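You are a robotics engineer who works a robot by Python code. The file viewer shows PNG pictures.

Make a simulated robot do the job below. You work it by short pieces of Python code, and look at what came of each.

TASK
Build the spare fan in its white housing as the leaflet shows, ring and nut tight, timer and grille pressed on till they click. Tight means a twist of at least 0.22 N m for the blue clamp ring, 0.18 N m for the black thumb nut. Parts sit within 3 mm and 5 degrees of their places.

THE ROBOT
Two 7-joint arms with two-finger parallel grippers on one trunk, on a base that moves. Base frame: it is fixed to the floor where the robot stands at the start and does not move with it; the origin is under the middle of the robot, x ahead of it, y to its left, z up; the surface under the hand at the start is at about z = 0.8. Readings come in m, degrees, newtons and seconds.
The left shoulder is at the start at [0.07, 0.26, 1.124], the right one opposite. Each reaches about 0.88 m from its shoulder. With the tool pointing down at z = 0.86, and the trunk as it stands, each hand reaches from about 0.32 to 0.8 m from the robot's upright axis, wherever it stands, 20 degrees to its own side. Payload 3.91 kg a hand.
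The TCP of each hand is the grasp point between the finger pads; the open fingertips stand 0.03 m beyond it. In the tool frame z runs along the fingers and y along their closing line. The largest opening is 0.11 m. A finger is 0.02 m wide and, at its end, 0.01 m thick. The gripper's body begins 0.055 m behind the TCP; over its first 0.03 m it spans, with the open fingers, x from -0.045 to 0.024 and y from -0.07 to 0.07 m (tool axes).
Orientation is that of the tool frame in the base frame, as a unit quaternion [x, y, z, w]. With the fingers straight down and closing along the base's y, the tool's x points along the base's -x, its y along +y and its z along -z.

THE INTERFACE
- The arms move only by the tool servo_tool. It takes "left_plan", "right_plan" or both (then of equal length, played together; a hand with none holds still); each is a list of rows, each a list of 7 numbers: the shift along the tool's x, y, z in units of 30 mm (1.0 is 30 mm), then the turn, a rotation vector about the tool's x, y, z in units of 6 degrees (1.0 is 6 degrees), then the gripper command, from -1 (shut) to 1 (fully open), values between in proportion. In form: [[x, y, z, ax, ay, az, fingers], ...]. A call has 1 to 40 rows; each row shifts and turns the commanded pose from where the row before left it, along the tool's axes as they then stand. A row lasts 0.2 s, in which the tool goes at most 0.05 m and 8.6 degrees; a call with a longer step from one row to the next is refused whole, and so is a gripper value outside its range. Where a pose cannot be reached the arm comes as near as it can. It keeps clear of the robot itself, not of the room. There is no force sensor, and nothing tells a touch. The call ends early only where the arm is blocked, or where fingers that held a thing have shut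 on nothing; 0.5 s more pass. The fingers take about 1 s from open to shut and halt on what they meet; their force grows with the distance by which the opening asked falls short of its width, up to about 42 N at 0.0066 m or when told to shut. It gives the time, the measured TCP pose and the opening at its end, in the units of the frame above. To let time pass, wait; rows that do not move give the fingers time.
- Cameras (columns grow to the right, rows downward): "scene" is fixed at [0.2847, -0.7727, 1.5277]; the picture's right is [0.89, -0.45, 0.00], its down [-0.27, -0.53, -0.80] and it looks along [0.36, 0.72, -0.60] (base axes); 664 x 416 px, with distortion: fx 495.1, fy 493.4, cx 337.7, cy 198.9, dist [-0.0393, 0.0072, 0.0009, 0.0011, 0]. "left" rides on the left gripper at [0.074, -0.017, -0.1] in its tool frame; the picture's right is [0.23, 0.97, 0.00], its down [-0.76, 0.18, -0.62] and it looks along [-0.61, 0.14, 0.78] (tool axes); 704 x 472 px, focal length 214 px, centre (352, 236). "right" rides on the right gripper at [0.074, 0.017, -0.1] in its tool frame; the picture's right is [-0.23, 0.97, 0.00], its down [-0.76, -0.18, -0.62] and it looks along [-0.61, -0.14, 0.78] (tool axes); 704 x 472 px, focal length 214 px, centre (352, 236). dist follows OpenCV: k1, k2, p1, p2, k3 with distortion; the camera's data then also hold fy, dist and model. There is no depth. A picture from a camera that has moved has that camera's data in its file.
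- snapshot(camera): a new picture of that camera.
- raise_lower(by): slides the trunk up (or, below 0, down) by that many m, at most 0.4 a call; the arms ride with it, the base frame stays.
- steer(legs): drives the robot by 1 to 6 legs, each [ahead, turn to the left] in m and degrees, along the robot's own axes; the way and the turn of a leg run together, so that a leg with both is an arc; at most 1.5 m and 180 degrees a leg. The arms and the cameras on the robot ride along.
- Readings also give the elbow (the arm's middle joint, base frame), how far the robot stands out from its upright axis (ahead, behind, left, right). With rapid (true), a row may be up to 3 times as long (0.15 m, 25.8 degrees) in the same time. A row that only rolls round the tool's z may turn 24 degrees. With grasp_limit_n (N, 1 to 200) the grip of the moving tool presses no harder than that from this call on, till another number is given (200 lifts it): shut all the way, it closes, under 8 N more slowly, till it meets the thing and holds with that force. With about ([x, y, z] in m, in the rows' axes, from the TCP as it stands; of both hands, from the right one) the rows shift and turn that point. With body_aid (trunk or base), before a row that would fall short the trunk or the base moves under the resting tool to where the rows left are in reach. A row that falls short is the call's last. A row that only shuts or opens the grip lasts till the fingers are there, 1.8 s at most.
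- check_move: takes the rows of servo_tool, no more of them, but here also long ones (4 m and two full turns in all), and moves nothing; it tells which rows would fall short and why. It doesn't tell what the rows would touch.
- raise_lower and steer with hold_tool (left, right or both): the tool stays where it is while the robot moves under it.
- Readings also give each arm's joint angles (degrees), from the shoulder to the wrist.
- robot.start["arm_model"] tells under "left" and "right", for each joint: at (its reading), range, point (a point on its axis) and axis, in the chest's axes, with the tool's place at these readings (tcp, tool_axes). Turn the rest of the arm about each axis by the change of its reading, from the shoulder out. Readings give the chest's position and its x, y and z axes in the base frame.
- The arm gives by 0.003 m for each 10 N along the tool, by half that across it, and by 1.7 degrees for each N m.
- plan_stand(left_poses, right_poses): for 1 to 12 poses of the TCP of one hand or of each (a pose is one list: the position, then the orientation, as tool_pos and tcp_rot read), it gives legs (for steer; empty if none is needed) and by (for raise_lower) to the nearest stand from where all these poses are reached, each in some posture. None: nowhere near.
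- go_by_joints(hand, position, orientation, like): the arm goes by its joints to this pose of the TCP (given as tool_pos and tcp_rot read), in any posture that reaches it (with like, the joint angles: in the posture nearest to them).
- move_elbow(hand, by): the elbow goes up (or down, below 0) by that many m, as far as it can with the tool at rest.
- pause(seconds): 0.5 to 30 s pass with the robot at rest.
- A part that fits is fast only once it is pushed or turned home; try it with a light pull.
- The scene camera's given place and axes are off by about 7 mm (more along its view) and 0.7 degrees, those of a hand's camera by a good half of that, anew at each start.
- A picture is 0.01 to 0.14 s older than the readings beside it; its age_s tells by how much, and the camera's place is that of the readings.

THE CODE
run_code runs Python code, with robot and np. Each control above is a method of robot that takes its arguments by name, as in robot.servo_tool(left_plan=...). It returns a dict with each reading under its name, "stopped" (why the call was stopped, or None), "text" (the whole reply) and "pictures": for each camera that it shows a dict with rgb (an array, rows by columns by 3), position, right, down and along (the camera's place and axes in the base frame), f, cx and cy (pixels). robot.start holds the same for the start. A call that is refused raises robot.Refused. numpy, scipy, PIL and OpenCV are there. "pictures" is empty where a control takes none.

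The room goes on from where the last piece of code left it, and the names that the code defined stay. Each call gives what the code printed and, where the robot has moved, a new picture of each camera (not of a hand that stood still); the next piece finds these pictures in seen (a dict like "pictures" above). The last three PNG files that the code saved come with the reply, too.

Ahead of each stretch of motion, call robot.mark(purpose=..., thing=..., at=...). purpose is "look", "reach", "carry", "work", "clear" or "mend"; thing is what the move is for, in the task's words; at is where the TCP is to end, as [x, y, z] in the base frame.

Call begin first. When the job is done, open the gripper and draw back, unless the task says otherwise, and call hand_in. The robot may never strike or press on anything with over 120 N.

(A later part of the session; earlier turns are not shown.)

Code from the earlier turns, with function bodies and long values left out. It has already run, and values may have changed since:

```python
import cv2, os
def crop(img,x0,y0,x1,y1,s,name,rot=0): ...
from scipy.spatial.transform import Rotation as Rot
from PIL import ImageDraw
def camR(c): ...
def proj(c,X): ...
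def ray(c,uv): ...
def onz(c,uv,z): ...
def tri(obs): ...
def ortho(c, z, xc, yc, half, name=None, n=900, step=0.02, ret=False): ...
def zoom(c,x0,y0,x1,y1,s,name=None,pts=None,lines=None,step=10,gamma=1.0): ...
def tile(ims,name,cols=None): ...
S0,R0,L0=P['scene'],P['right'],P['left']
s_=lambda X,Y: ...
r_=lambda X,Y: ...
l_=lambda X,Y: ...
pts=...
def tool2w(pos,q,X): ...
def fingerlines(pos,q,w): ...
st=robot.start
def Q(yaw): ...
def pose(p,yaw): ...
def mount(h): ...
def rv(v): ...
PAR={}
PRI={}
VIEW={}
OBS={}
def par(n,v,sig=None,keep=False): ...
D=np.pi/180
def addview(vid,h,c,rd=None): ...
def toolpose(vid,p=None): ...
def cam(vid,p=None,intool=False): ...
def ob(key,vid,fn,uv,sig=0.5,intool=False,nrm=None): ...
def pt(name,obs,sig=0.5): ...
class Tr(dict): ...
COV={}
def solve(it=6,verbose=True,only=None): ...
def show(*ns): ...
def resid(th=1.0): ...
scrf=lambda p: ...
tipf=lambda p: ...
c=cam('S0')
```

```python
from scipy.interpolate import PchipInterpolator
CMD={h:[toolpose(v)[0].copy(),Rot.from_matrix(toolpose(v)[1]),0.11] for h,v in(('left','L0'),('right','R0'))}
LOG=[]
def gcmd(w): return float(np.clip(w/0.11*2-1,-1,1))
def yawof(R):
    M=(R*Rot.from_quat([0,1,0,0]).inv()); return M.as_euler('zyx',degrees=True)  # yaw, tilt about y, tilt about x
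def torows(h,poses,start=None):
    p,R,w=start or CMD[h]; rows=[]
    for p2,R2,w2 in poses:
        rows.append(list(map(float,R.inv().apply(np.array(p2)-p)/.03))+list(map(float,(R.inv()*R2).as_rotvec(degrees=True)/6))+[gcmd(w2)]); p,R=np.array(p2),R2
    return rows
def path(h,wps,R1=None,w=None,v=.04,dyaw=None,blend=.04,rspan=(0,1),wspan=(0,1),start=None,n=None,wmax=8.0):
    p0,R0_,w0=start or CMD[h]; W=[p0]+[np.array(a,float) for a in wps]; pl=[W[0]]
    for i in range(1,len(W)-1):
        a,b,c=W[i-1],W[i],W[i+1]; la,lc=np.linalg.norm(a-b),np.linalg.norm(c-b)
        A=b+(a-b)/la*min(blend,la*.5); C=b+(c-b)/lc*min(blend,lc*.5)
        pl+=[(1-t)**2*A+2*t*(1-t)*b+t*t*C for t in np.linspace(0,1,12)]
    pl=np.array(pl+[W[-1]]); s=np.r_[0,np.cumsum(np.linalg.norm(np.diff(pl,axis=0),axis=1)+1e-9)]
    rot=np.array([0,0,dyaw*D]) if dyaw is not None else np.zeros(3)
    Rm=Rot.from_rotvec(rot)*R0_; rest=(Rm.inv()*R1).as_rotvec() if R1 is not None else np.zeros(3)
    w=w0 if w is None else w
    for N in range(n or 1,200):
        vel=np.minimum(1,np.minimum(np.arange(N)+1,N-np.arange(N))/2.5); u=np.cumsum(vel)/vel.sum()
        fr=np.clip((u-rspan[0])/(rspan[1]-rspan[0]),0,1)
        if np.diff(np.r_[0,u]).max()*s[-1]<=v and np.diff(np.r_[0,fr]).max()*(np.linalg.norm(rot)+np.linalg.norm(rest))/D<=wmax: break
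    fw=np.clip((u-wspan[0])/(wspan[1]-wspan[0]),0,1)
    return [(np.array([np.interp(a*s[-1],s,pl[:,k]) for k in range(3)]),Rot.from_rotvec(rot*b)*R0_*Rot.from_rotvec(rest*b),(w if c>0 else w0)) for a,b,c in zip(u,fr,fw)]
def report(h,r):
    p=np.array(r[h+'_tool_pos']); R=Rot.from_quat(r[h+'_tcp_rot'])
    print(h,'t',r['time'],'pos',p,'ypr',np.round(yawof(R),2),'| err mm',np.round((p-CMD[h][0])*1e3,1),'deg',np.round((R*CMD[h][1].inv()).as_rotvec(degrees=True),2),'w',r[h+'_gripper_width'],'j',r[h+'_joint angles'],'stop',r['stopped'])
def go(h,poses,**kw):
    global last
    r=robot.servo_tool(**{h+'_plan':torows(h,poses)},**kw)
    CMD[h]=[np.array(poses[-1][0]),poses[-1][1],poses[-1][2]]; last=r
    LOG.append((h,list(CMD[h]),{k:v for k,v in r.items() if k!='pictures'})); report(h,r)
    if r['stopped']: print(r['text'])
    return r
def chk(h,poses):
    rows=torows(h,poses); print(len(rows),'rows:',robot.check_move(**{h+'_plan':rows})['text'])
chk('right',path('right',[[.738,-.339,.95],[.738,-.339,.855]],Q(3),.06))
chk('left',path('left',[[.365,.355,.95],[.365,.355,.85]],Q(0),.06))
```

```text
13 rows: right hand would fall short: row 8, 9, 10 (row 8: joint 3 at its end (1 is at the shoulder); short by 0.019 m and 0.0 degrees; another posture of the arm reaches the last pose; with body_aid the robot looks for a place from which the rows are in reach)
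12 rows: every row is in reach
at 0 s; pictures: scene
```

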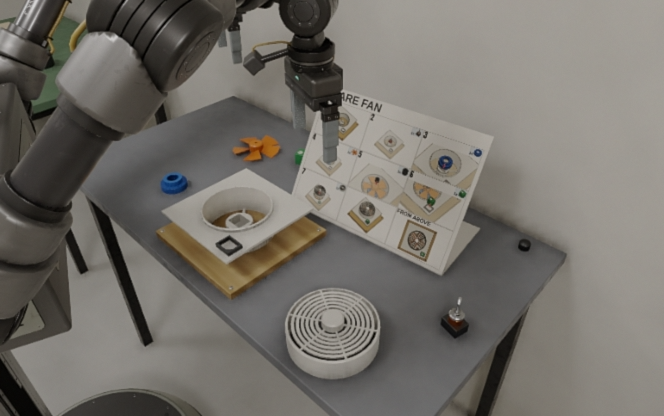

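```python
def chkl(h,L,base=(0,0,0)):
    Rb=Rot.from_euler('z',base[2],degrees=True).inv()
    ps=[(Rb.apply(np.array(p)-[base[0],base[1],0]),Rb*(Q(y) if np.isscalar(y) else y),.06) for p,y in L]
    print(h,base,robot.check_move(**{h+'_plan':torows(h,ps)})['text'])
for dx in (.05,.08,.11):
    chkl('right',[([.738,-.339,.95],3),([.738,-.339,.855],3),([.73,-.339,.98],3),([.465,.089,.98],20),([.465,.089,.88],20),([.465,.089,.98],20),([.528,-.26,.98],20),([.528,-.26,.875],20)],(dx,0,0))
    chkl('right',[([.465,.089,1.0],20),([.465,.089,.91],20),([.465,.089,.91],110),([.465,.089,.91],200),([.465,.089,.91],290)],(dx,0,0))
    chkl('left',[([.365,.355,.95],0),([.365,.355,.85],0),([.365,.355,.98],0),([.465,.089,.98],0),([.465,.089,.89],0),([.465,.089,.89],-90),([.465,.089,.89],-180),([.465,.089,.89],-270),([.465,.089,.89],-320)],(dx,0,0))
    chkl('left',[([.62,.44,.95],0),([.62,.44,.84],0),([.708,.319,.95],-30),([.708,.319,.845],-30),([.708,.319,.98],-30),([.415,-.02,.99],-20),([.415,-.02,.92],20),([.415,-.02,.92],-70)],(dx,0,0))
```

```text
right (0.05, 0, 0) right hand would fall short: row 4, 5, 6, 7 (row 4: joint 5, 7 at its end (1 is at the shoulder); short by 0.036 m and 1.0 degrees; another posture of the arm reaches the last pose; with body_aid the robot looks for a place from which the rows are in reach)
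right (0.05, 0, 0) right hand would fall short: row 1, 2 (row 1: joint 5, 7 at its end (1 is at the shoulder); short by 0.024 m and 1.0 degrees; another posture of the arm reaches the last pose; with body_aid the robot looks for a place from which the rows are in reach)
left (0.05, 0, 0) left hand would fall short: row 1, 2, 3, 4, 5, 6 (row 1: joint 3, 4, 7 at its end (1 is at the shoulder); short by 0.034 m and 0.0 degrees; another posture of the arm reaches the last pose; with body_aid the robot looks for a place from which the rows are in reach)
left (0.05, 0, 0) left hand would fall short: row 6, 7, 8 (row 6: joint 5, 7 at its end (1 is at the shoulder); short by 0.094 m and 2.0 degrees; another posture of the arm reaches the last pose; with body_aid the robot looks for a place from which the rows are in reach)
right (0.08, 0, 0) right hand would fall short: row 4, 5, 6, 7 (row 4: joint 5, 7 at its end (1 is at the shoulder); short by 0.133 m and 4.0 degrees; another posture of the arm reaches the last pose; with body_aid the robot looks for a place from which the rows are in reach)
right (0.08, 0, 0) right hand would fall short: row 1, 2, 3 (row 1: joint 5, 7 at its end (1 is at the shoulder); short by 0.124 m and 8.0 degrees; another posture of the arm reaches the last pose; with body_aid the robot looks for a place from which the rows are in reach)
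left (0.08, 0, 0) left hand would fall short: row 1, 2, 3, 4, 5, 6 (row 1: joint 3, 4, 7 at its end (1 is at the shoulder); short by 0.067 m and 0.0 degrees; another posture of the arm reaches the last pose; with body_aid the robot looks for a place from which the rows are in reach)
left (0.08, 0, 0) left hand would fall short: row 6, 7, 8 (row 6: joint 5, 7 at its end (1 is at the shoulder); short by 0.129 m and 3.0 degrees; another posture of the arm reaches the last pose; with body_aid the robot looks for a place from which the rows are in reach)
right (0.11, 0, 0) right hand would fall short: row 4, 5, 6, 7 (row 4: joint 5, 7 at its end (1 is at the shoulder); short by 0.202 m and 7.0 degrees; another posture of the arm reaches the last pose; with body_aid the robot looks for a place from which the rows are in reach)
right (0.11, 0, 0) right hand would fall short: row 1, 2, 3 (row 1: joint 5, 7 at its end (1 is at the shoulder); short by 0.169 m and 10.0 degrees; another posture of the arm reaches the last pose; with body_aid the robot looks for a place from which the rows are in reach)
left (0.11, 0, 0) left hand would fall short: row 1, 2, 3, 4, 5, 6 (row 1: joint 4, 7 at its end (1 is at the shoulder); short by 0.098 m and 0.0 degrees; another posture of the arm reaches the last pose; with body_aid the robot looks for a place from which the rows are in reach)
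left (0.11, 0, 0) left hand would fall short: row 6, 7, 8 (row 6: joint 5, 7 at its end (1 is at the shoulder); short by 0.165 m and 3.0 degrees; another posture of the arm reaches the last pose; with body_aid the robot looks for a place from which the rows are in reach)
at 0 s; pictures: scene
```

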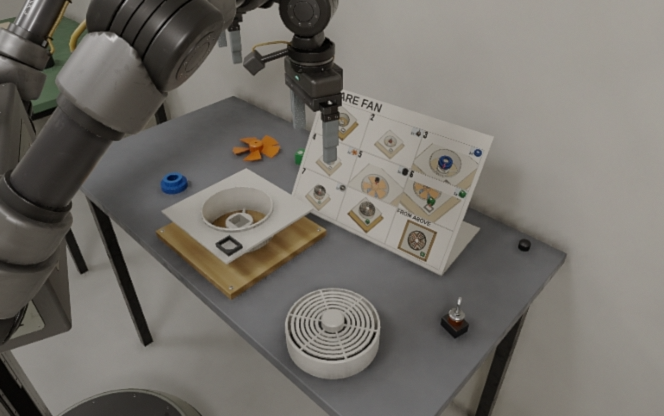

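```python
AM=st['arm_model']
def fk(h,q,full=False):
    m=AM[h]; R=np.eye(3); t=np.zeros(3); J=[]
    for i in range(7):
        a=np.array(m['axis'][i]); a=a/np.linalg.norm(a); p=np.array(m['point'][i]); J.append((R@p+t,R@a)); Ri=rv(a*(q[i]-m['at'][i])*D)
        t=R@(p-Ri@p)+t; R=R@Ri
    out=(R@np.array(m['tcp'])+t, R@np.array(m['tool_axes']).T)
    return out+(J,) if full else out
def ikset(h,p,R,base=(0,0,0),cz=1.123,n=40,seed=0):
    Rb=Rot.from_euler('z',base[2],degrees=True).inv(); p=Rb.apply(np.array(p)-[base[0],base[1],cz]); R=(Rb*R).as_matrix()
    rg=np.array(AM[h]['range']).copy(); rg[6]=[-400,400]; rng=np.random.default_rng(seed); out=[]
    for k in range(n):
        q=np.clip(np.array(AM[h]['at'])+rng.normal(0,35,7),rg[:,0],rg[:,1])
        for it in range(80):
            pp,RR,J=fk(h,q,True); e=np.r_[p-pp,.3*cv2.Rodrigues(R@RR.T)[0].ravel()]
            if np.linalg.norm(e)<3e-4: break
            Jm=np.array([np.r_[np.cross(a,pp-o),.3*a] for o,a in J]).T
            dq=Jm.T@np.linalg.solve(Jm@Jm.T+1e-4*np.eye(6),e)/D
            act=((q<=rg[:,0])&(dq<0))|((q>=rg[:,1])&(dq>0))
            if act.any(): Jm[:,act]=0; dq=Jm.T@np.linalg.solve(Jm@Jm.T+1e-4*np.eye(6),e)/D
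            q=np.clip(q+dq*min(1,20/np.abs(dq).max()),rg[:,0],rg[:,1])
        else: continue
        q[6]=(q[6]+180)%360-180; out.append(np.r_[q,J[3][0]*100])
    out=np.array(out)
    return out[np.argsort(out[:,9])] if len(out) else out
for dx in (0,.06):
  for h,nm,p in [('right','motor',[.738,-.339,.855]),('right','housing',[.465,.089,.89]),('right','housingup',[.465,.089,.98]),('right','grille',[.528,-.26,.875]),('right','socket',[.415,-.02,.92]),('left','ring',[.365,.355,.85]),('left','ringup',[.365,.355,.97]),('left','housing',[.465,.089,.89]),('left','housingup',[.465,.089,.98]),('left','fan',[.62,.44,.84]),('left','timer',[.708,.319,.845]),('left','socket',[.415,-.02,.92])]:
    o=ikset(h,p,Q(0),(dx,0,0),n=20); print(dx,h,nm,len(o))
    if len(o): print(np.round(o[[0,len(o)//2,-1]]).astype(int))
```

```text
0 right motor 0
0 right housing 19
[[ 101  -13  -99   80  -81   12 -176   43  -14    6]
 [ 108  -14 -109   83  -69   20 -171   42  -14   10]
 [ 124  -22 -134   89  -31   32 -154   36  -10   17]]
0 right housingup 19
[[ 111  -13  -95   79  -84   22 -178   41  -14   13]
 [ 118  -14 -106   83  -71   30 -172   39  -14   16]
 [ 134  -19 -129   89  -33   42 -155   33  -11   23]]
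0 right grille 19
[[ 101   35 -105  101  -80    7  156   39  -45    5]
 [ 116   28 -132  104  -57   15  162   39  -42   13]
 [ 122   22 -147  106  -41   19  167   39  -38   17]]
0 right socket 19
[[ 102    4  -92  112  -84   11 -162   44  -25    8]
 [ 115    2 -109  114  -63   16 -158   42  -24   15]
 [ 132   -8 -133  116  -30   21 -152   36  -18   24]]
0 left ring 18
[[ 102   59 -109  137  -80   -2  166   29   57    4]
 [ 123   50 -143  137  -57   -3  166   30   54   12]
 [ 126   48 -147  137  -54   -3  165   30   53   13]]
0 left ringup 18
[[ 126   59 -110  139  -84   21  169   26   57   12]
 [ 145   51 -139  139  -65   19  167   24   54   19]
 [ 149   48 -147  139  -59   18  167   23   53   21]]
0 left housing 19
[[ 101   14  -99  109  -80    8 -175   44   32    7]
 [ 115   10 -119  111  -58   14 -171   42   30   14]
 [ 129   -3 -144  113  -27   19 -163   38   23   22]]
0 left housingup 20
[[ 111   14  -95  109  -84   20 -176   42   32   13]
 [ 123   12 -113  111  -64   25 -172   39   31   20]
 [ 141   -1 -143  113  -26   31 -163   33   24   28]]
0 left fan 17
[[  99   37 -118   60  -74   17  114   39   47    3]
 [ 107   33 -142   67  -55   29  126   39   45    8]
 [ 109   32 -147   69  -50   31  130   39   44    8]]
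0 left timer 19
[[  93    5 -146   22  -66   52  117   45   28   -1]
 [  97    8 -147   32  -58   49  126   45   30    2]
 [  97    8 -147   33  -58   49  126   45   30    2]]
0 left socket 20
[[ 103   -2  -92  105  -84   11 -162   44   22    8]
 [ 116   -4 -110  108  -61   18 -157   41   20   16]
 [ 132  -13 -131  110  -30   24 -149   35   15   23]]
0.06 right motor 18
[[  95   18 -116   37  -79   22  110   44  -35    2]
 [ 104   17 -143   53  -55   39  132   43  -35    7]
 [ 105   16 -147   55  -51   40  136   43  -35    7]]
0.06 right housing 19
[[  99  -13  -94   94  -83    9 -163   43  -15    6]
 [ 109  -14 -107   97  -66   16 -158   41  -14   11]
 [ 127  -22 -129  100  -32   25 -146   35   -9   19]]
0.06 right housingup 19
[[ 111  -12  -90   93  -84   20 -163   41  -15   13]
 [ 119  -12 -100   96  -70   27 -160   39  -15   17]
 [ 137  -18 -123  100  -33   36 -147   32  -12   25]]
0.06 right grille 19
[[ 101   39 -103  117  -81    5  167   38  -47    5]
 [ 117   32 -130  118  -58    9  170   37  -44   14]
 [ 126   25 -147  119  -41   11  173   37  -40   18]]
0.06 right socket 20
[[ 102    2  -89  124  -84   11 -147   44  -24    8]
 [ 116    0 -105  125  -63   13 -145   41  -23   16]
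 [ 135   -9 -128  126  -30   15 -143   34  -17   25]]
0.06 left ring 0
0.06 left ringup 0
0.06 left housing 19
[[ 100   14  -96  123  -82    7 -161   44   32    6]
 [ 116    9 -117  124  -58    9 -159   42   29   15]
 [ 131   -3 -142  125  -26   11 -156   37   22   23]]
0.06 left housingup 19
[[ 111   15  -90  123  -84   20 -161   42   33   13]
 [ 125   13 -109  124  -62   23 -159   38   32   21]
 [ 145    0 -139  125  -24   25 -156   31   24   30]]
0.06 left fan 17
[[ 102   47 -117   82  -73   10  124   34   52    4]
 [ 113   41 -142   86  -55   20  133   35   49   10]
 [ 115   40 -147   87  -51   21  135   35   49   11]]
0.06 left timer 19
[[  96   25 -112   58  -77   15  124   42   39    3]
 [ 106   21 -139   67  -54   30  139   42   37    8]
 [ 109   19 -147   69  -46   34  145   42   36    9]]
0.06 left socket 19
[[ 102   -4  -89  117  -84   11 -148   44   20    8]
 [ 119   -6 -108  119  -58   15 -145   40   19   17]
 [ 136  -15 -127  120  -28   18 -140   33   14   25]]
at 0 s; pictures: none, as the robot has not moved
```

```python
robot.mark(purpose='reach',thing='motor',at=[.738,-.339,.855])
r=robot.steer(legs=[[.05,15]]); print(r['text']); last=r
def sync(r,hs=('left','right')):
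    for h in hs: CMD[h][0]=np.array(r[h+'_tool_pos']); CMD[h][1]=Rot.from_quat(r[h+'_tcp_rot'])
sync(r)
print(r['pictures'].keys())
def grab(vid,h):
    r=robot.snapshot(camera=h); addview(vid,h,r['pictures'][h],r if h+'_tool_pos' in r else last); V=VIEW[vid]
    if h!='scene': print(vid,'cam-vs-tcp mm',np.round((V['pc']-V['pr'])*1e3,1),np.round(Rot.from_matrix(V['Rc']@V['Rr'].T).as_rotvec(degrees=True),2))
    return cam(vid)
grab('R1','right');grab('L1','left');
```

```text
time: 1.7
left_tool_pos: [0.4935, 0.4594, 1.1684]
left_tcp_rot: [-0.132, 0.991, -0.001, -0.002]
left_gripper_width: 0.11
left_joint angles: [143.4, 21.5, -137.4, 77.2, -83.7, 51.5, 127.3]
left_elbow: [0.2398, 0.4512, 1.3962]
right_tool_pos: [0.6211, 0.0246, 1.1662]
right_tcp_rot: [-0.132, 0.991, -0.001, 0.0]
right_gripper_width: 0.1101
right_joint angles: [137.7, 3.9, -124.1, 70.1, -83.7, 53.9, 144.1]
right_elbow: [0.4447, -0.1532, 1.3926]
trunk travel left (down, up): [-0.634, 0.306]
robot x, y, heading: [0.0484, 0.0078, 15.1]
stands out: [0.61, 0.284, 0.463, 0.34]
chest position: [0.0489, 0.0076, 1.1224]
chest axes: [[0.9649, 0.2625, -0.0005], [-0.2625, 0.9649, -0.0009], [0.0002, 0.001, 1.0]]
dict_keys([])
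R1 cam-vs-tcp mm [-0.5  0.4  0.5] [0.05 0.09 0.  ]
L1 cam-vs-tcp mm [ 0.6 -1.5 -2.7] [ 0.05 -0.05  0.16]
at 2 s; pictures: scene, right, left
```

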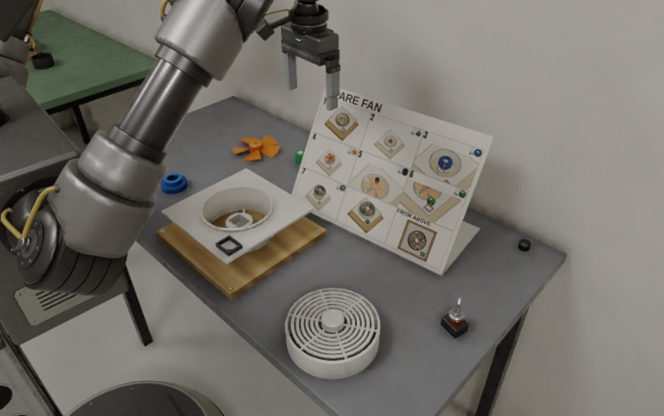

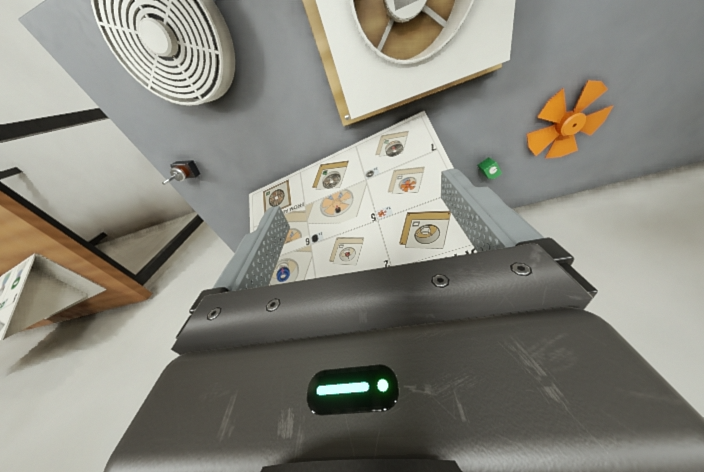

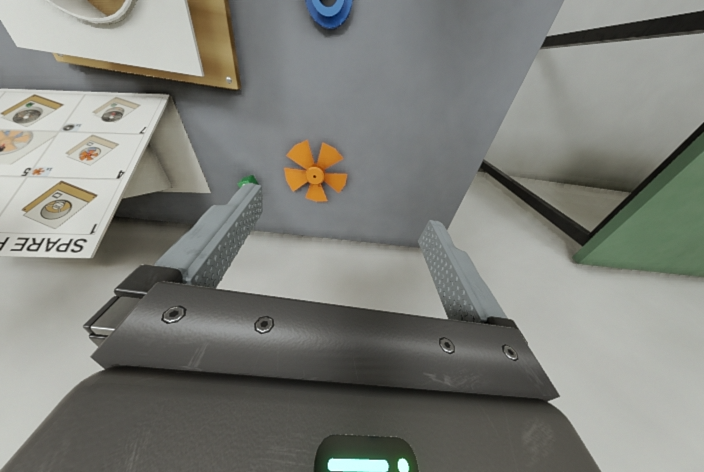

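```python
_av=addview
def addview(vid,h,c,rd=None):
    _av(vid,h,c,rd); V=VIEW[vid]
    if h!='scene':
        V['p']=V['pr']; par('v_'+vid,np.zeros(6),[.0004]*3+[.07*D]*3)
for v in('R0','L0','R1','L1'): VIEW[v]['p']=VIEW[v]['pr']; par('v_'+v,np.zeros(6),[.0004]*3+[.07*D]*3)
solve()
W=lambda:[PAR[n] for n in PAR if len(PAR[n])==3 and n!='tip']
def patches(vid,names,name,rad=12,s=12,cols=5,gamma=1.):
    c=cam(vid); ims=[]
    for n in names:
        u,v=proj(c,PAR[n]); 
        if not(3<u<c['rgb'].shape[1]-3 and 3<v<c['rgb'].shape[0]-3): continue
        x0=int(np.clip(round(u)-rad,0,c['rgb'].shape[1]-2*rad)); y0=int(np.clip(round(v)-rad,0,c['rgb'].shape[0]-2*rad))
        im=zoom(c,x0,y0,x0+2*rad,y0+2*rad,s,pts=[PAR[n]],step=1000,gamma=gamma); ImageDraw.Draw(im).text((2,2),n,fill=(255,0,0))
        k=len(ims); PT[(vid,n)]=(x0-(k%cols)*2*rad,y0-(k//cols)*2*rad,s); ims.append(im)
    tile(ims,name,cols)
PT={}
def pick(vid,sig=.4,**k):
    for n,(X,Y) in k.items():
        x0,y0,s=PT[(vid,n)]; pt(n,{vid:(x0+X/s,y0+Y/s)},sig)
NAMES=[n for n in PAR if len(PAR[n])==3 and n!='tip']
patches('R1',NAMES,'a.png');patches('L1',NAMES,'b.png')
tile([zoom(cam('R1'),150,145,215,200,11,gamma=.7),zoom(cam('R1'),60,130,300,330,3)],'c.png')
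```

```text
chi 0.37363818264051796 140
at 2 s; pictures: a.png, b.png, c.png
```

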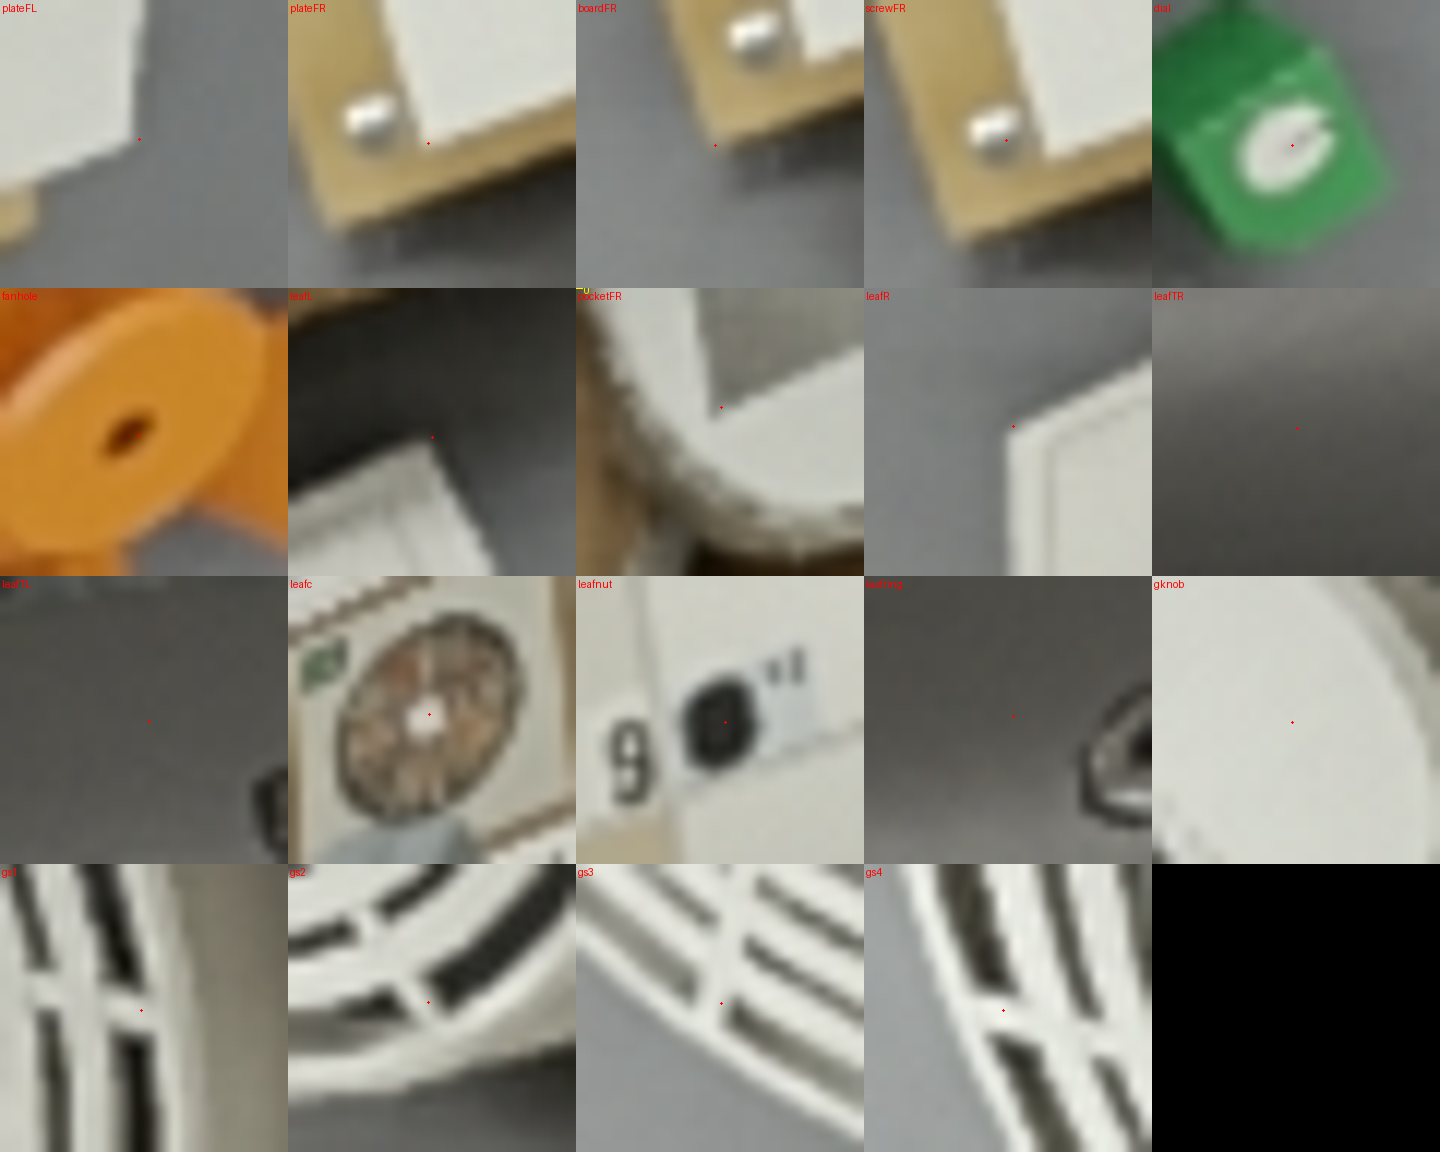

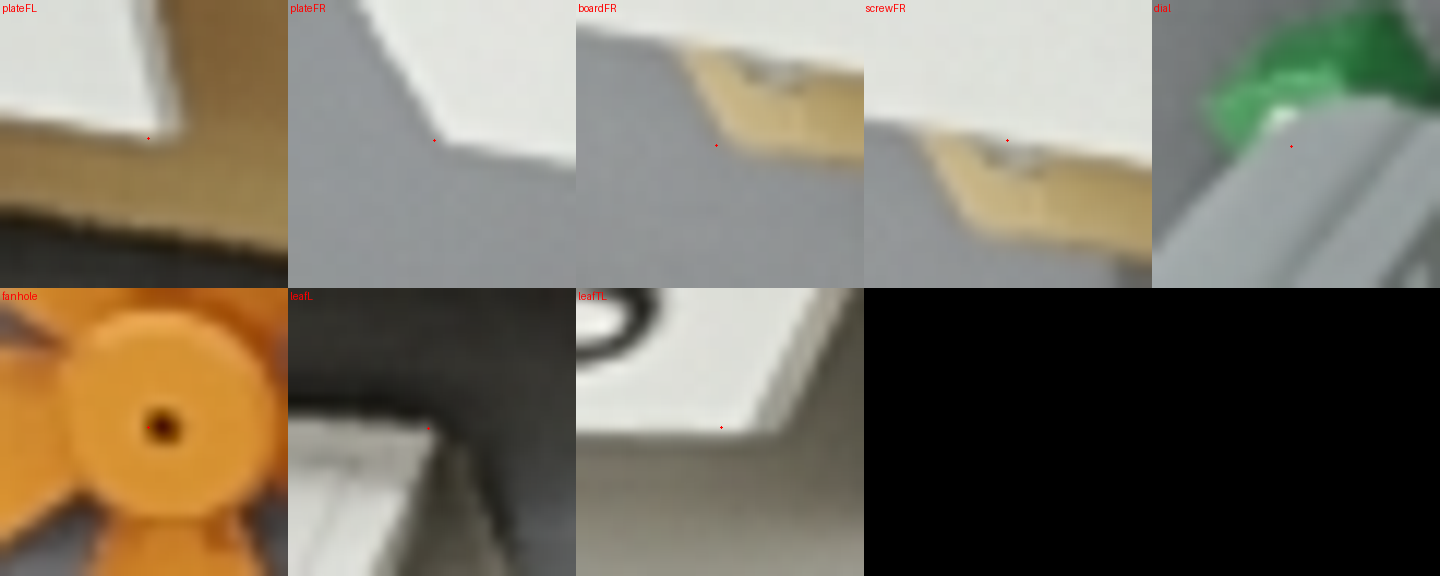

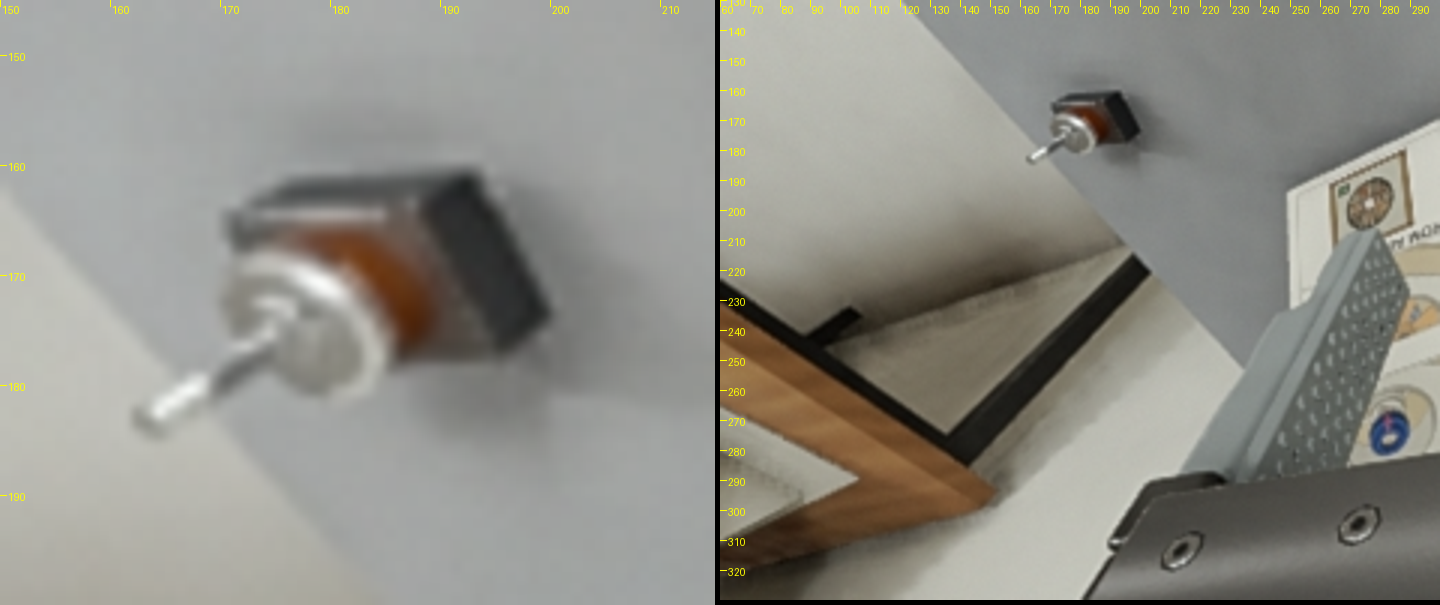

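```python
pick('R1',plateFL=(133,143),plateFR=(424,149),boardFR=(713,153),screwFR=(998,141),dial=(1287,147),fanhole=(128,436),leafL=(428,437),pocketFR=(713,418),leafR=(1007,431),leafc=(425,718),leafnut=(720,725))
pick('L1',plateFL=(163,139),plateFR=(442,142),boardFR=(728,150),fanhole=(162,427),leafL=(440,428),leafTL=(748,433))
m1=lambda X,Y:(150+X/11,145+Y/11); m0=lambda X,Y:(435+X/14,290+Y/14)
pt('mtop',{'S0':m0(352,108),'R1':m1(150,421)}); pt('mcap',{'S0':m0(308,333),'R1':m1(292,330)})
pt('mA',{'S0':m0(92,388),'R1':m1(414,209)}); pt('mB',{'S0':m0(303,588),'R1':m1(220,214)}); pt('mA0',{'S0':m0(78,482),'R1':m1(474,170)})
solve(); resid(.6); show('m_left','m_right','m_scene','v_R0','v_R1','v_L0','v_L1','mtop','mcap','mA','mB','mA0','pocketFL','pocketFR','leafL','leafR','fanhole','dial','gknob')
NN=np.array([np.cos(20.6*D),np.sin(20.6*D),0]); TT=np.array([-NN[1],NN[0],0])
for uv in[(103.3,244.3),(193.3,211)]: X=onz(cam('R1'),uv,0); print(X,X@NN)
for uv in[(500,174),(630,192)]: X=onz(cam('L1'),uv,0); print(X,X@NN)
chk('right',path('right',[[.736,-.339,.99],[.736,-.339,.855]],Q(93),.06,rspan=(0,.75)))
chkl('right',[([.736,-.339,.95],93),([.736,-.339,.855],93),([.73,-.339,.97],93),([.465,.089,.97],110),([.465,.089,.88],110),([.465,.089,.98],110),([.55,-.2,1.05],80)])
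chkl('right',[([.736,-.339,.95],48),([.736,-.339,.855],48),([.73,-.339,.97],48),([.465,.089,.97],65),([.465,.089,.88],65),([.465,.089,.98],65),([.55,-.2,1.05],50)])
```

```text
chi 0.3785290738773834 194
m_left [ 0.0026 -0.0074  0.0056  0.0062  0.0032  0.0015] +- [0.0002 0.0007 0.0009 0.0043 0.0015 0.0012]
m_right [-0.0055  0.0017  0.0002 -0.0021  0.004   0.0025] +- [0.0003 0.0007 0.0009 0.0044 0.0017 0.0011]
m_scene [-0.0014 -0.0036 -0.0076  0.0037 -0.0043 -0.0063] +- [0.0029 0.0039 0.0029 0.0038 0.0031 0.0036]
v_R0 [ 0.0002 -0.0002  0.0001 -0.0003 -0.0007 -0.0003] +- [0.0004 0.0004 0.0004 0.001  0.0011 0.001 ]
v_R1 [-0.0001  0.0002 -0.      0.0005  0.0004 -0.    ] +- [0.0004 0.0004 0.0004 0.001  0.0011 0.001 ]
v_L0 [-0.0002  0.0003 -0.0001  0.0006  0.0007 -0.0003] +- [0.0004 0.0004 0.0004 0.001  0.0011 0.001 ]
v_L1 [ 0.0001 -0.0002  0.     -0.0004 -0.0004 -0.0002] +- [0.0004 0.0004 0.0004 0.001  0.0011 0.001 ]
mtop [ 0.739  -0.3371  0.8808] +- [0.0018 0.0015 0.0018]
mcap [ 0.7392 -0.3383  0.8398] +- [0.0019 0.0016 0.0019]
mA [ 0.7221 -0.3203  0.8193] +- [0.002  0.0015 0.002 ]
mB [ 0.7262 -0.3591  0.8187] +- [0.002  0.0016 0.002 ]
mA0 [ 0.7223 -0.3203  0.7997] +- [0.002  0.0015 0.0021]
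pocketFL [0.4735 0.1131 0.8447] +- [0.0014 0.0007 0.0016]
pocketFR [0.4868 0.0757 0.8441] +- [0.0014 0.0006 0.0016]
leafL [0.6095 0.1579 0.8037] +- [0.0017 0.0006 0.0017]
leafR [ 0.797  -0.2181  0.8038] +- [0.0021 0.0012 0.0021]
fanhole [0.6207 0.4413 0.8225] +- [0.0017 0.001  0.002 ]
dial [0.7083 0.3195 0.8325] +- [0.0019 0.0013 0.0022]
gknob [ 0.5277 -0.2599  0.8558] +- [0.0015 0.0011 0.0021]
[ 1.7087 -1.8668  0.    ] 0.9426569583007869
[ 1.3767 -1.0429  0.    ] 0.9217215256900424
[0.4406 1.462  0.    ] 0.92685277041267
[0.1243 2.3038 0.    ] 0.9269059005807511
16 rows: every row is in reach
right (0, 0, 0) every row is in reach
right (0, 0, 0) every row is in reach
at 2 s; pictures: scene
```

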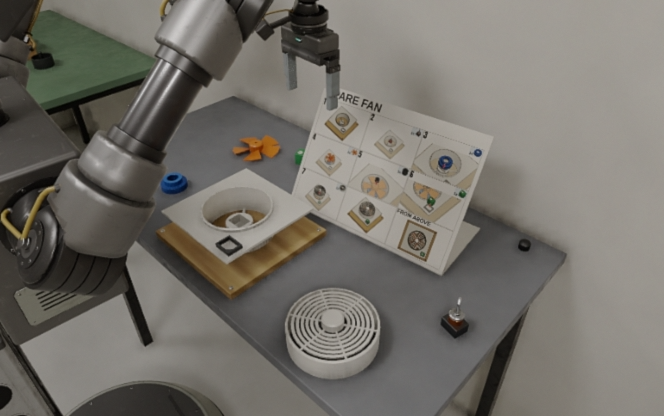

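```python
robot.mark(purpose='reach',thing='motor',at=[.739,-.338,.854])
r=go('right',path('right',[[.739,-.338,1.0],[.739,-.338,.925]],Q(95),.055,rspan=(0,.9)))
print(r['text'])
c=grab('R2','right')
patches('R2',NAMES+['mtop','mA','mB'],'a.png')
zoom(c,270,90,400,220,8,'b.png',gamma=.7)
```

```text
right t 5.0 pos [ 0.7377 -0.3354  0.9244] ypr [95.11  0.01  0.16] | err mm [-1.3  2.6 -0.6] deg [0.16 0.01 0.11] w 0.0548 j [118.0, 43.9, -137.6, 70.8, -70.3, 27.6, 33.5] stop None
time: 5.0
left_tool_pos: [0.4937, 0.4564, 1.1682]
left_tcp_rot: [-0.132, 0.991, 0.0, -0.002]
left_gripper_width: 0.11
left_joint angles: [143.4, 21.5, -137.4, 77.2, -83.7, 51.5, 127.3]
left_elbow: [0.2398, 0.4512, 1.3962]
right_tool_pos: [0.7377, -0.3354, 0.9244]
right_tcp_rot: [0.738, -0.675, -0.001, -0.001]
right_gripper_width: 0.0548
right_joint angles: [118.0, 43.9, -137.6, 70.8, -70.3, 27.6, 33.5]
right_elbow: [0.5044, -0.3973, 1.2386]
right joints allow a turn about the tool's z of: [140.0, -210.0]
trunk travel left (down, up): [-0.634, 0.306]
robot x, y, heading: [0.0483, 0.0078, 15.1]
stands out: [0.634, 0.284, 0.462, 0.608]
chest position: [0.0497, 0.0067, 1.1233]
chest axes: [[0.965, 0.2623, -0.0003], [-0.2623, 0.965, 0.0001], [0.0003, 0.0, 1.0]]
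R2 cam-vs-tcp mm [-0.4  0.1 -0. ] [-0.02 -0.05 -0.09]
at 5 s; pictures: scene, right, a.png, b.png
```

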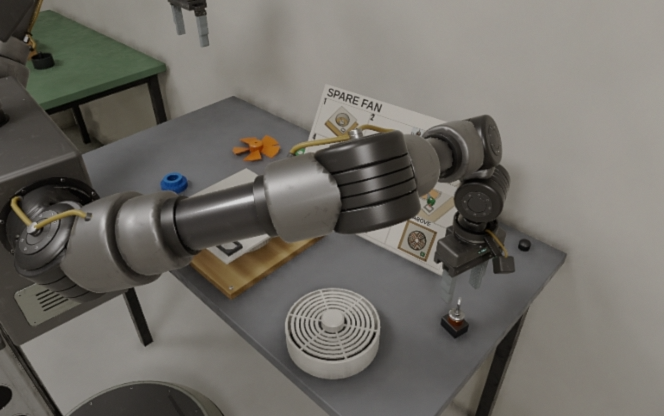

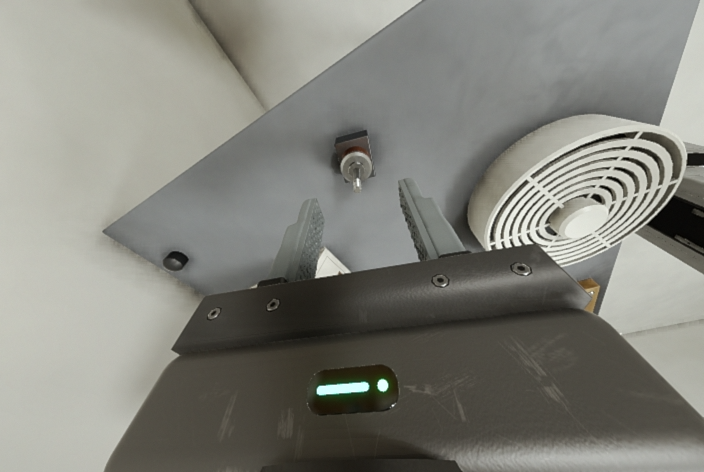

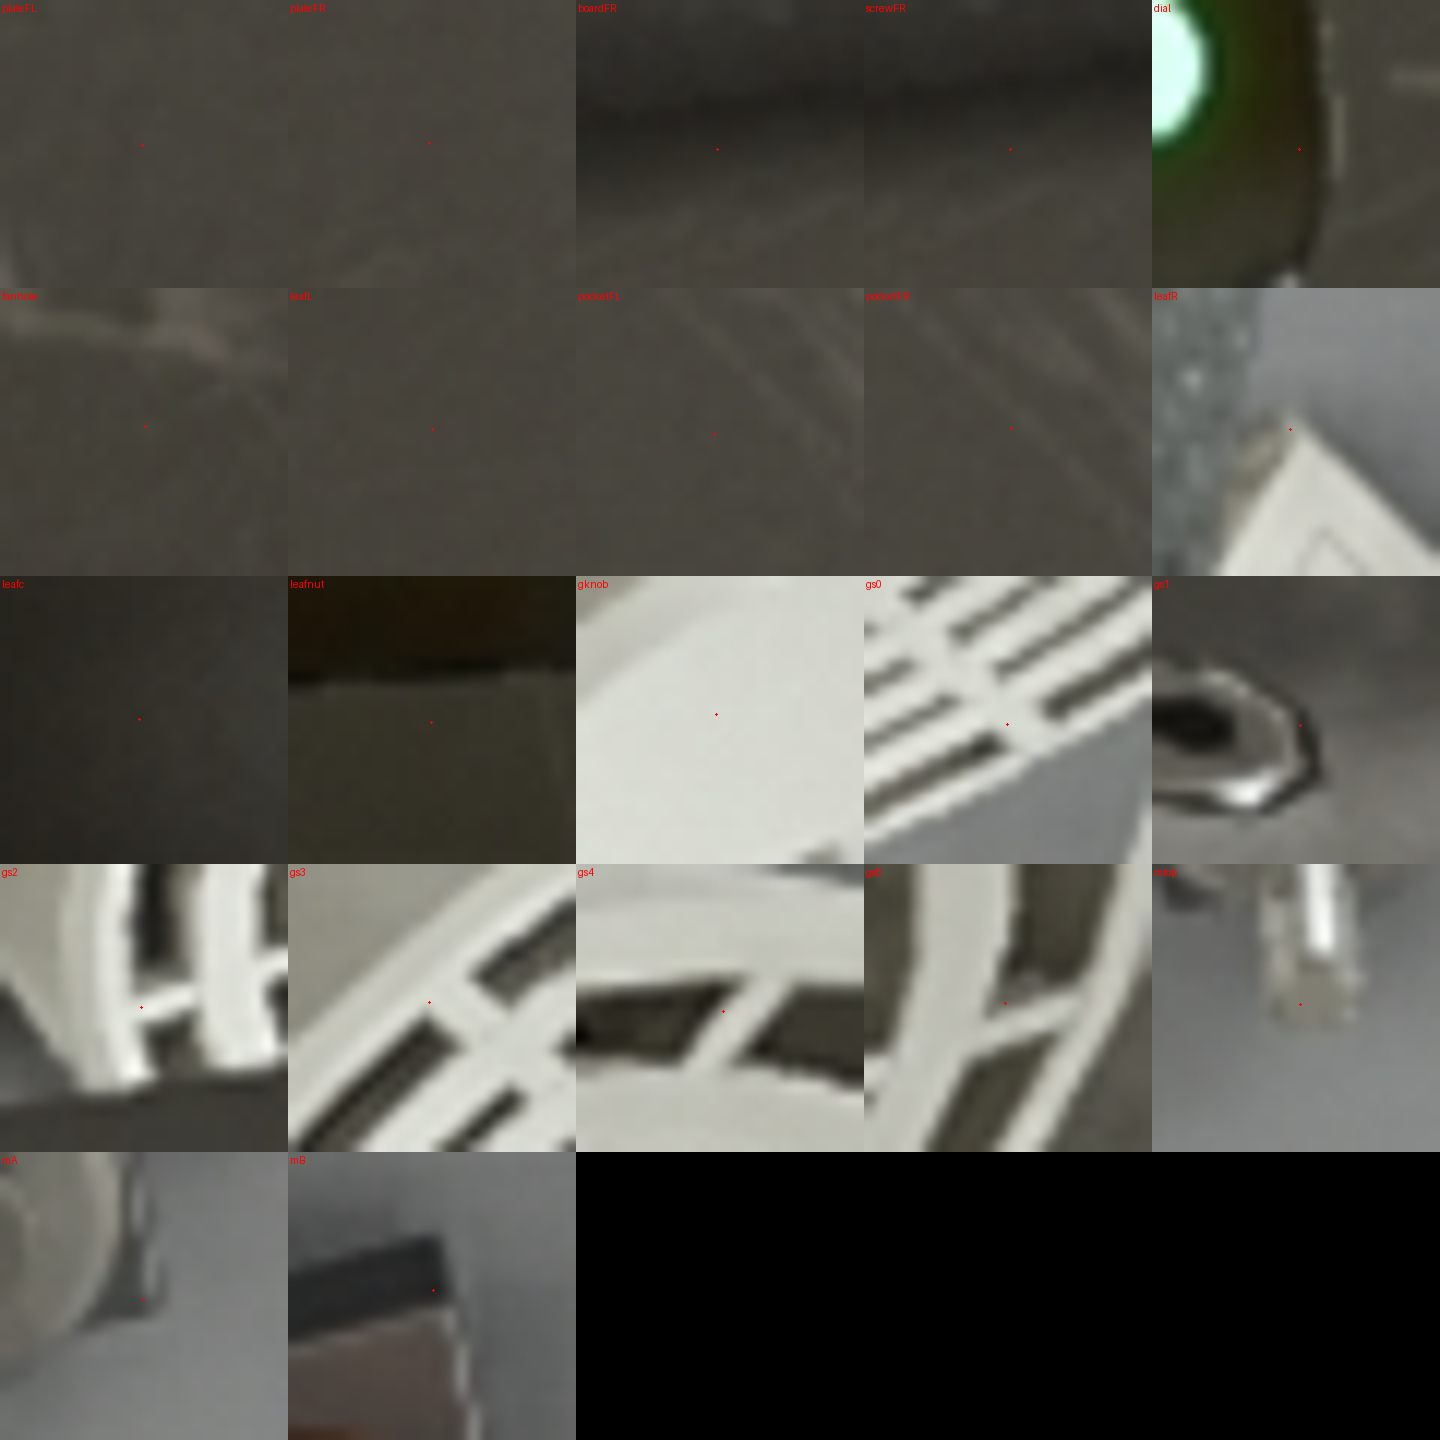

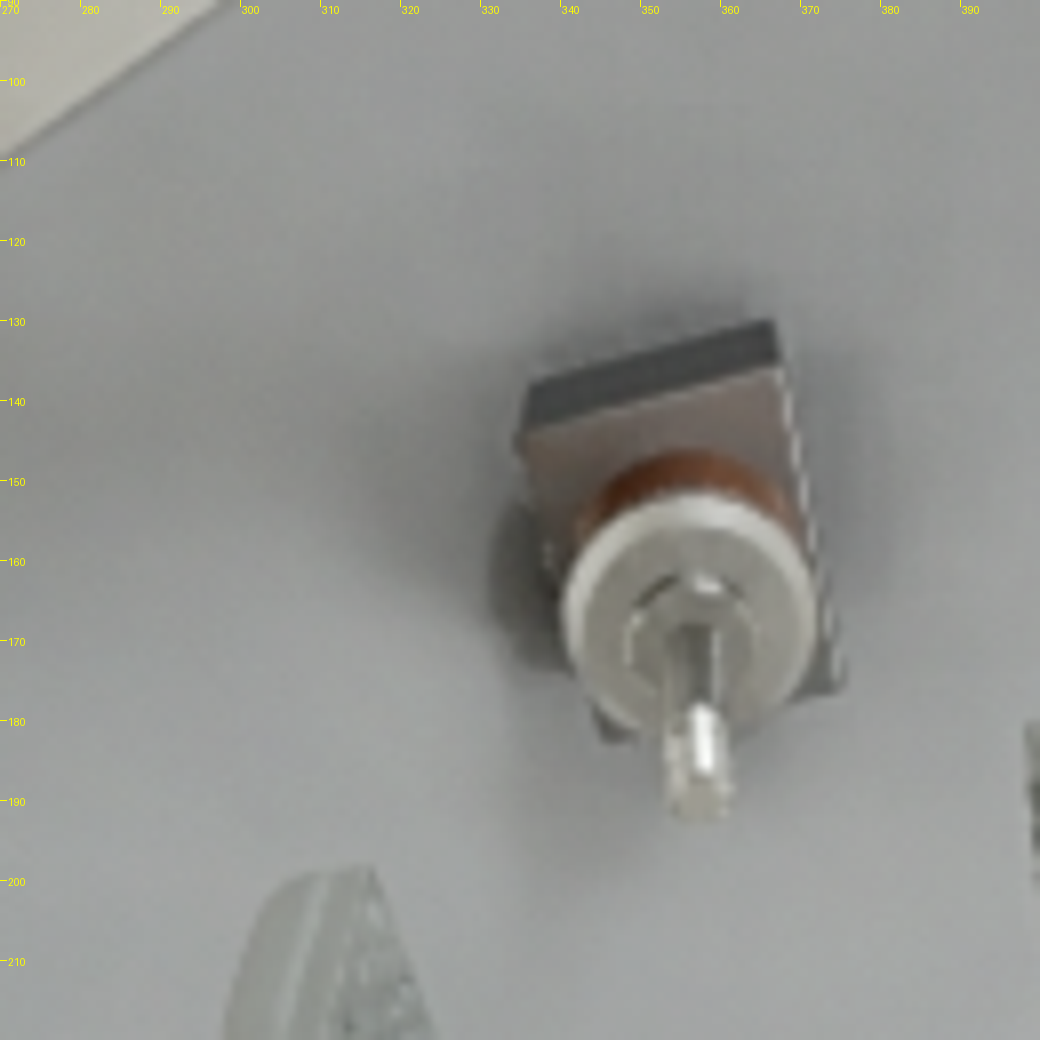

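```python
def Rz(a): return np.array([[np.cos(a),-np.sin(a),0],[np.sin(a),np.cos(a),0],[0,0,1]])
par('ztab',[.8],.003)
par('mot',[.739,-.338,5*D]); par('motd',[.0145,.019,.019,.04,.081],.003)
def mpt(sx,sy,k,nm='mot'):
    return lambda p:np.array([p[nm][0],p[nm][1],p['ztab'][0]+(0 if k is None else p['motd'][k])])+Rz(p[nm][2])@[sx*p['motd'][0],sy*p['motd'][1],0]
for n in('mtop','mcap','mA','mB','mA0'):
    PAR.pop(n); [OBS.pop(k) for k in list(OBS) if k[0]==n]
m2=lambda X,Y:(270+X/8,90+Y/8)
for n,f,o in[('mtop',mpt(0,0,4),{'S0':m0(352,108),'R1':m1(150,421),'R2':m2(699,797)}),('mcap',mpt(0,0,3),{'S0':m0(308,333),'R1':m1(292,330)}),
 ('mA',mpt(-1,1,2),{'S0':m0(92,388),'R1':m1(414,209),'R2':m2(846,688)}),('mB',mpt(-1,-1,2),{'S0':m0(303,588),'R1':m1(220,214),'R2':m2(785,362)}),
 ('mC',mpt(1,-1,2),{'S0':m0(478,483),'R2':m2(513,433)}),('mD',mpt(1,1,2),{'R2':m2(604,747)}),
 ('mA0',mpt(-1,1,None),{'S0':m0(78,482),'R1':m1(474,170)}),('mB0',mpt(-1,-1,None),{'S0':m0(278,682),'R2':m2(774,316)}),('mC0',mpt(1,-1,None),{'S0':m0(452,578),'R2':m2(526,385)})]:
    for v,uv in o.items(): ob(n,v,f,uv,.5)
pick('R2',.8,gs0=(1022,728),gs2=(152,1008),gs3=(458,1003),gs4=(755,1003),gs5=(1045,1013),leafR=(1298,420))
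for v in VIEW:
    if v!='S0': PRI['v_'+v]=(np.zeros(6),np.array([.001]*3+[.08*D]*3))
solve(); resid(.6); show('m_right','v_R0','v_R1','v_R2','mot','motd','ztab')
def fkw(h,r):
    x,y,th=r['robot x, y, heading']; p,R=fk(h,r[h+'_joint angles']); return Rz(th*D)@p+[x,y,r['chest position'][2]],np.round(yawof(Rot.from_matrix(Rz(th*D)@R)),2)
print(fkw('right',last),fkw('left',last),toolpose('R2')[0],yawof(Rot.from_matrix(toolpose('R2')[1])),PAR['mot'][2]/D)
print(last['right_tcp_rot'],last['right_tool_pos'])
tile([zoom(cam('R2'),150,235,205,290,12,gamma=.6),zoom(cam('R2'),90,210,145,265,12)],'a.png')
```

```text
chi 0.3723151867885125 226
m_right [-0.0054  0.002   0.0002  0.0004  0.0034  0.0019] +- [0.0002 0.0005 0.0009 0.0027 0.0014 0.0011]
v_R0 [ 0.0005 -0.0003  0.0005 -0.0002 -0.0003 -0.    ] +- [0.0007 0.0007 0.0006 0.0012 0.0013 0.0011]
v_R1 [-0.0002  0.0005  0.0001  0.0005  0.0002 -0.0002] +- [0.0007 0.0007 0.0007 0.0012 0.0013 0.001 ]
v_R2 [ 0.0003  0.     -0.0001  0.0001 -0.0002 -0.    ] +- [0.0008 0.0009 0.0008 0.0014 0.0013 0.0013]
mot [ 0.7385 -0.3378  0.1054] +- [0.0009 0.0009 0.0074]
motd [0.0157 0.0196 0.0198 0.0399 0.0805] +- [0.0002 0.0002 0.0008 0.0011 0.0009]
ztab [0.8] +- [0.0014]
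(array([ 0.7363, -0.3364,  0.9246]), array([94.98, -0.03,  0.16])) (array([0.4929, 0.4581, 1.1687]), array([15.18,  0.03, -0.09])) [ 0.738  -0.3354  0.9243] [95.0601 -0.0249  0.1584] 6.041568726102031
[0.738, -0.675, -0.001, -0.001] [0.7377, -0.3354, 0.9244]
at 5 s; pictures: a.png
```

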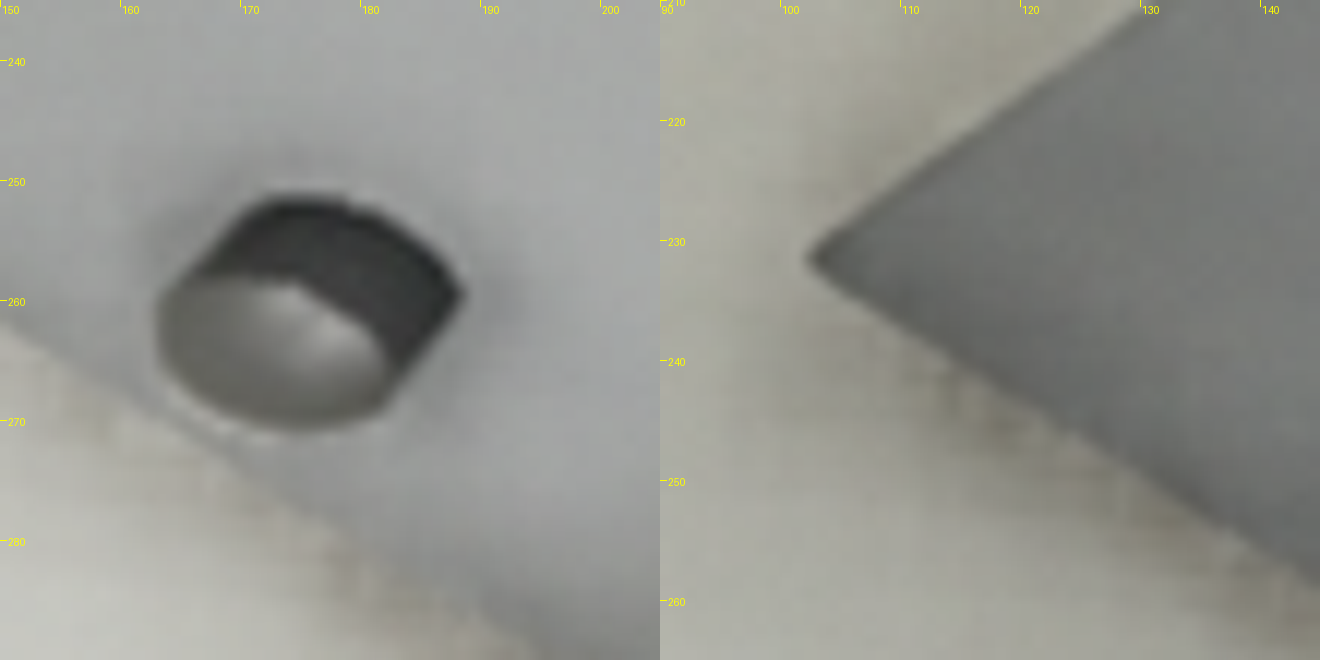

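```python
def setcmd(vid,rot=True):
    h=VIEW[vid]['h']; p,R=toolpose(vid); print('cmd shift mm',np.round((p-CMD[h][0])*1e3,1)); CMD[h][0]=p.copy()
    if rot: CMD[h][1]=Rot.from_matrix(R)
def hold(poses,w,n=1): return poses+[(poses[-1][0],poses[-1][1],w)]*n
setcmd('R2')
r=go('right',hold(hold(path('right',[[.7385,-.3378,.89],[.7385,-.3378,.854]],Q(96),v=.025),.055),0),grasp_limit_n=30)
c=grab('R3','right')
def boxl(ctr,yaw,a,b,z0,z1):
    C=np.array([[1,1],[1,-1],[-1,-1],[-1,1],[1,1]])*[a,b]
    return [np.c_[C,np.zeros(5)]@Rz(yaw).T+[ctr[0],ctr[1],z] for z in(z0,z1)]
zoom(c,290,130,420,260,8,'a.png',gamma=.7,lines=boxl(PAR['mot'],PAR['mot'][2],.0157,.0196,.8,.82))
patches('R3',['gs2','gs3','gs4','gs5','leafR'],'b.png')
```

```text
cmd shift mm [-1.   2.6 -0.7]
right t 7.9 pos [ 0.7386 -0.339   0.8547] ypr [96.16  0.18  0.31] | err mm [ 0.1 -1.2  0.7] deg [0.32 0.18 0.16] w 0.0277 j [107.0, 46.4, -129.6, 68.9, -68.5, 20.6, 31.4] stop None
R3 cam-vs-tcp mm [-0.6 -0.1  0.3] [-0.18 -0.15 -0.1 ]
at 8 s; pictures: scene, right, a.png, b.png
```

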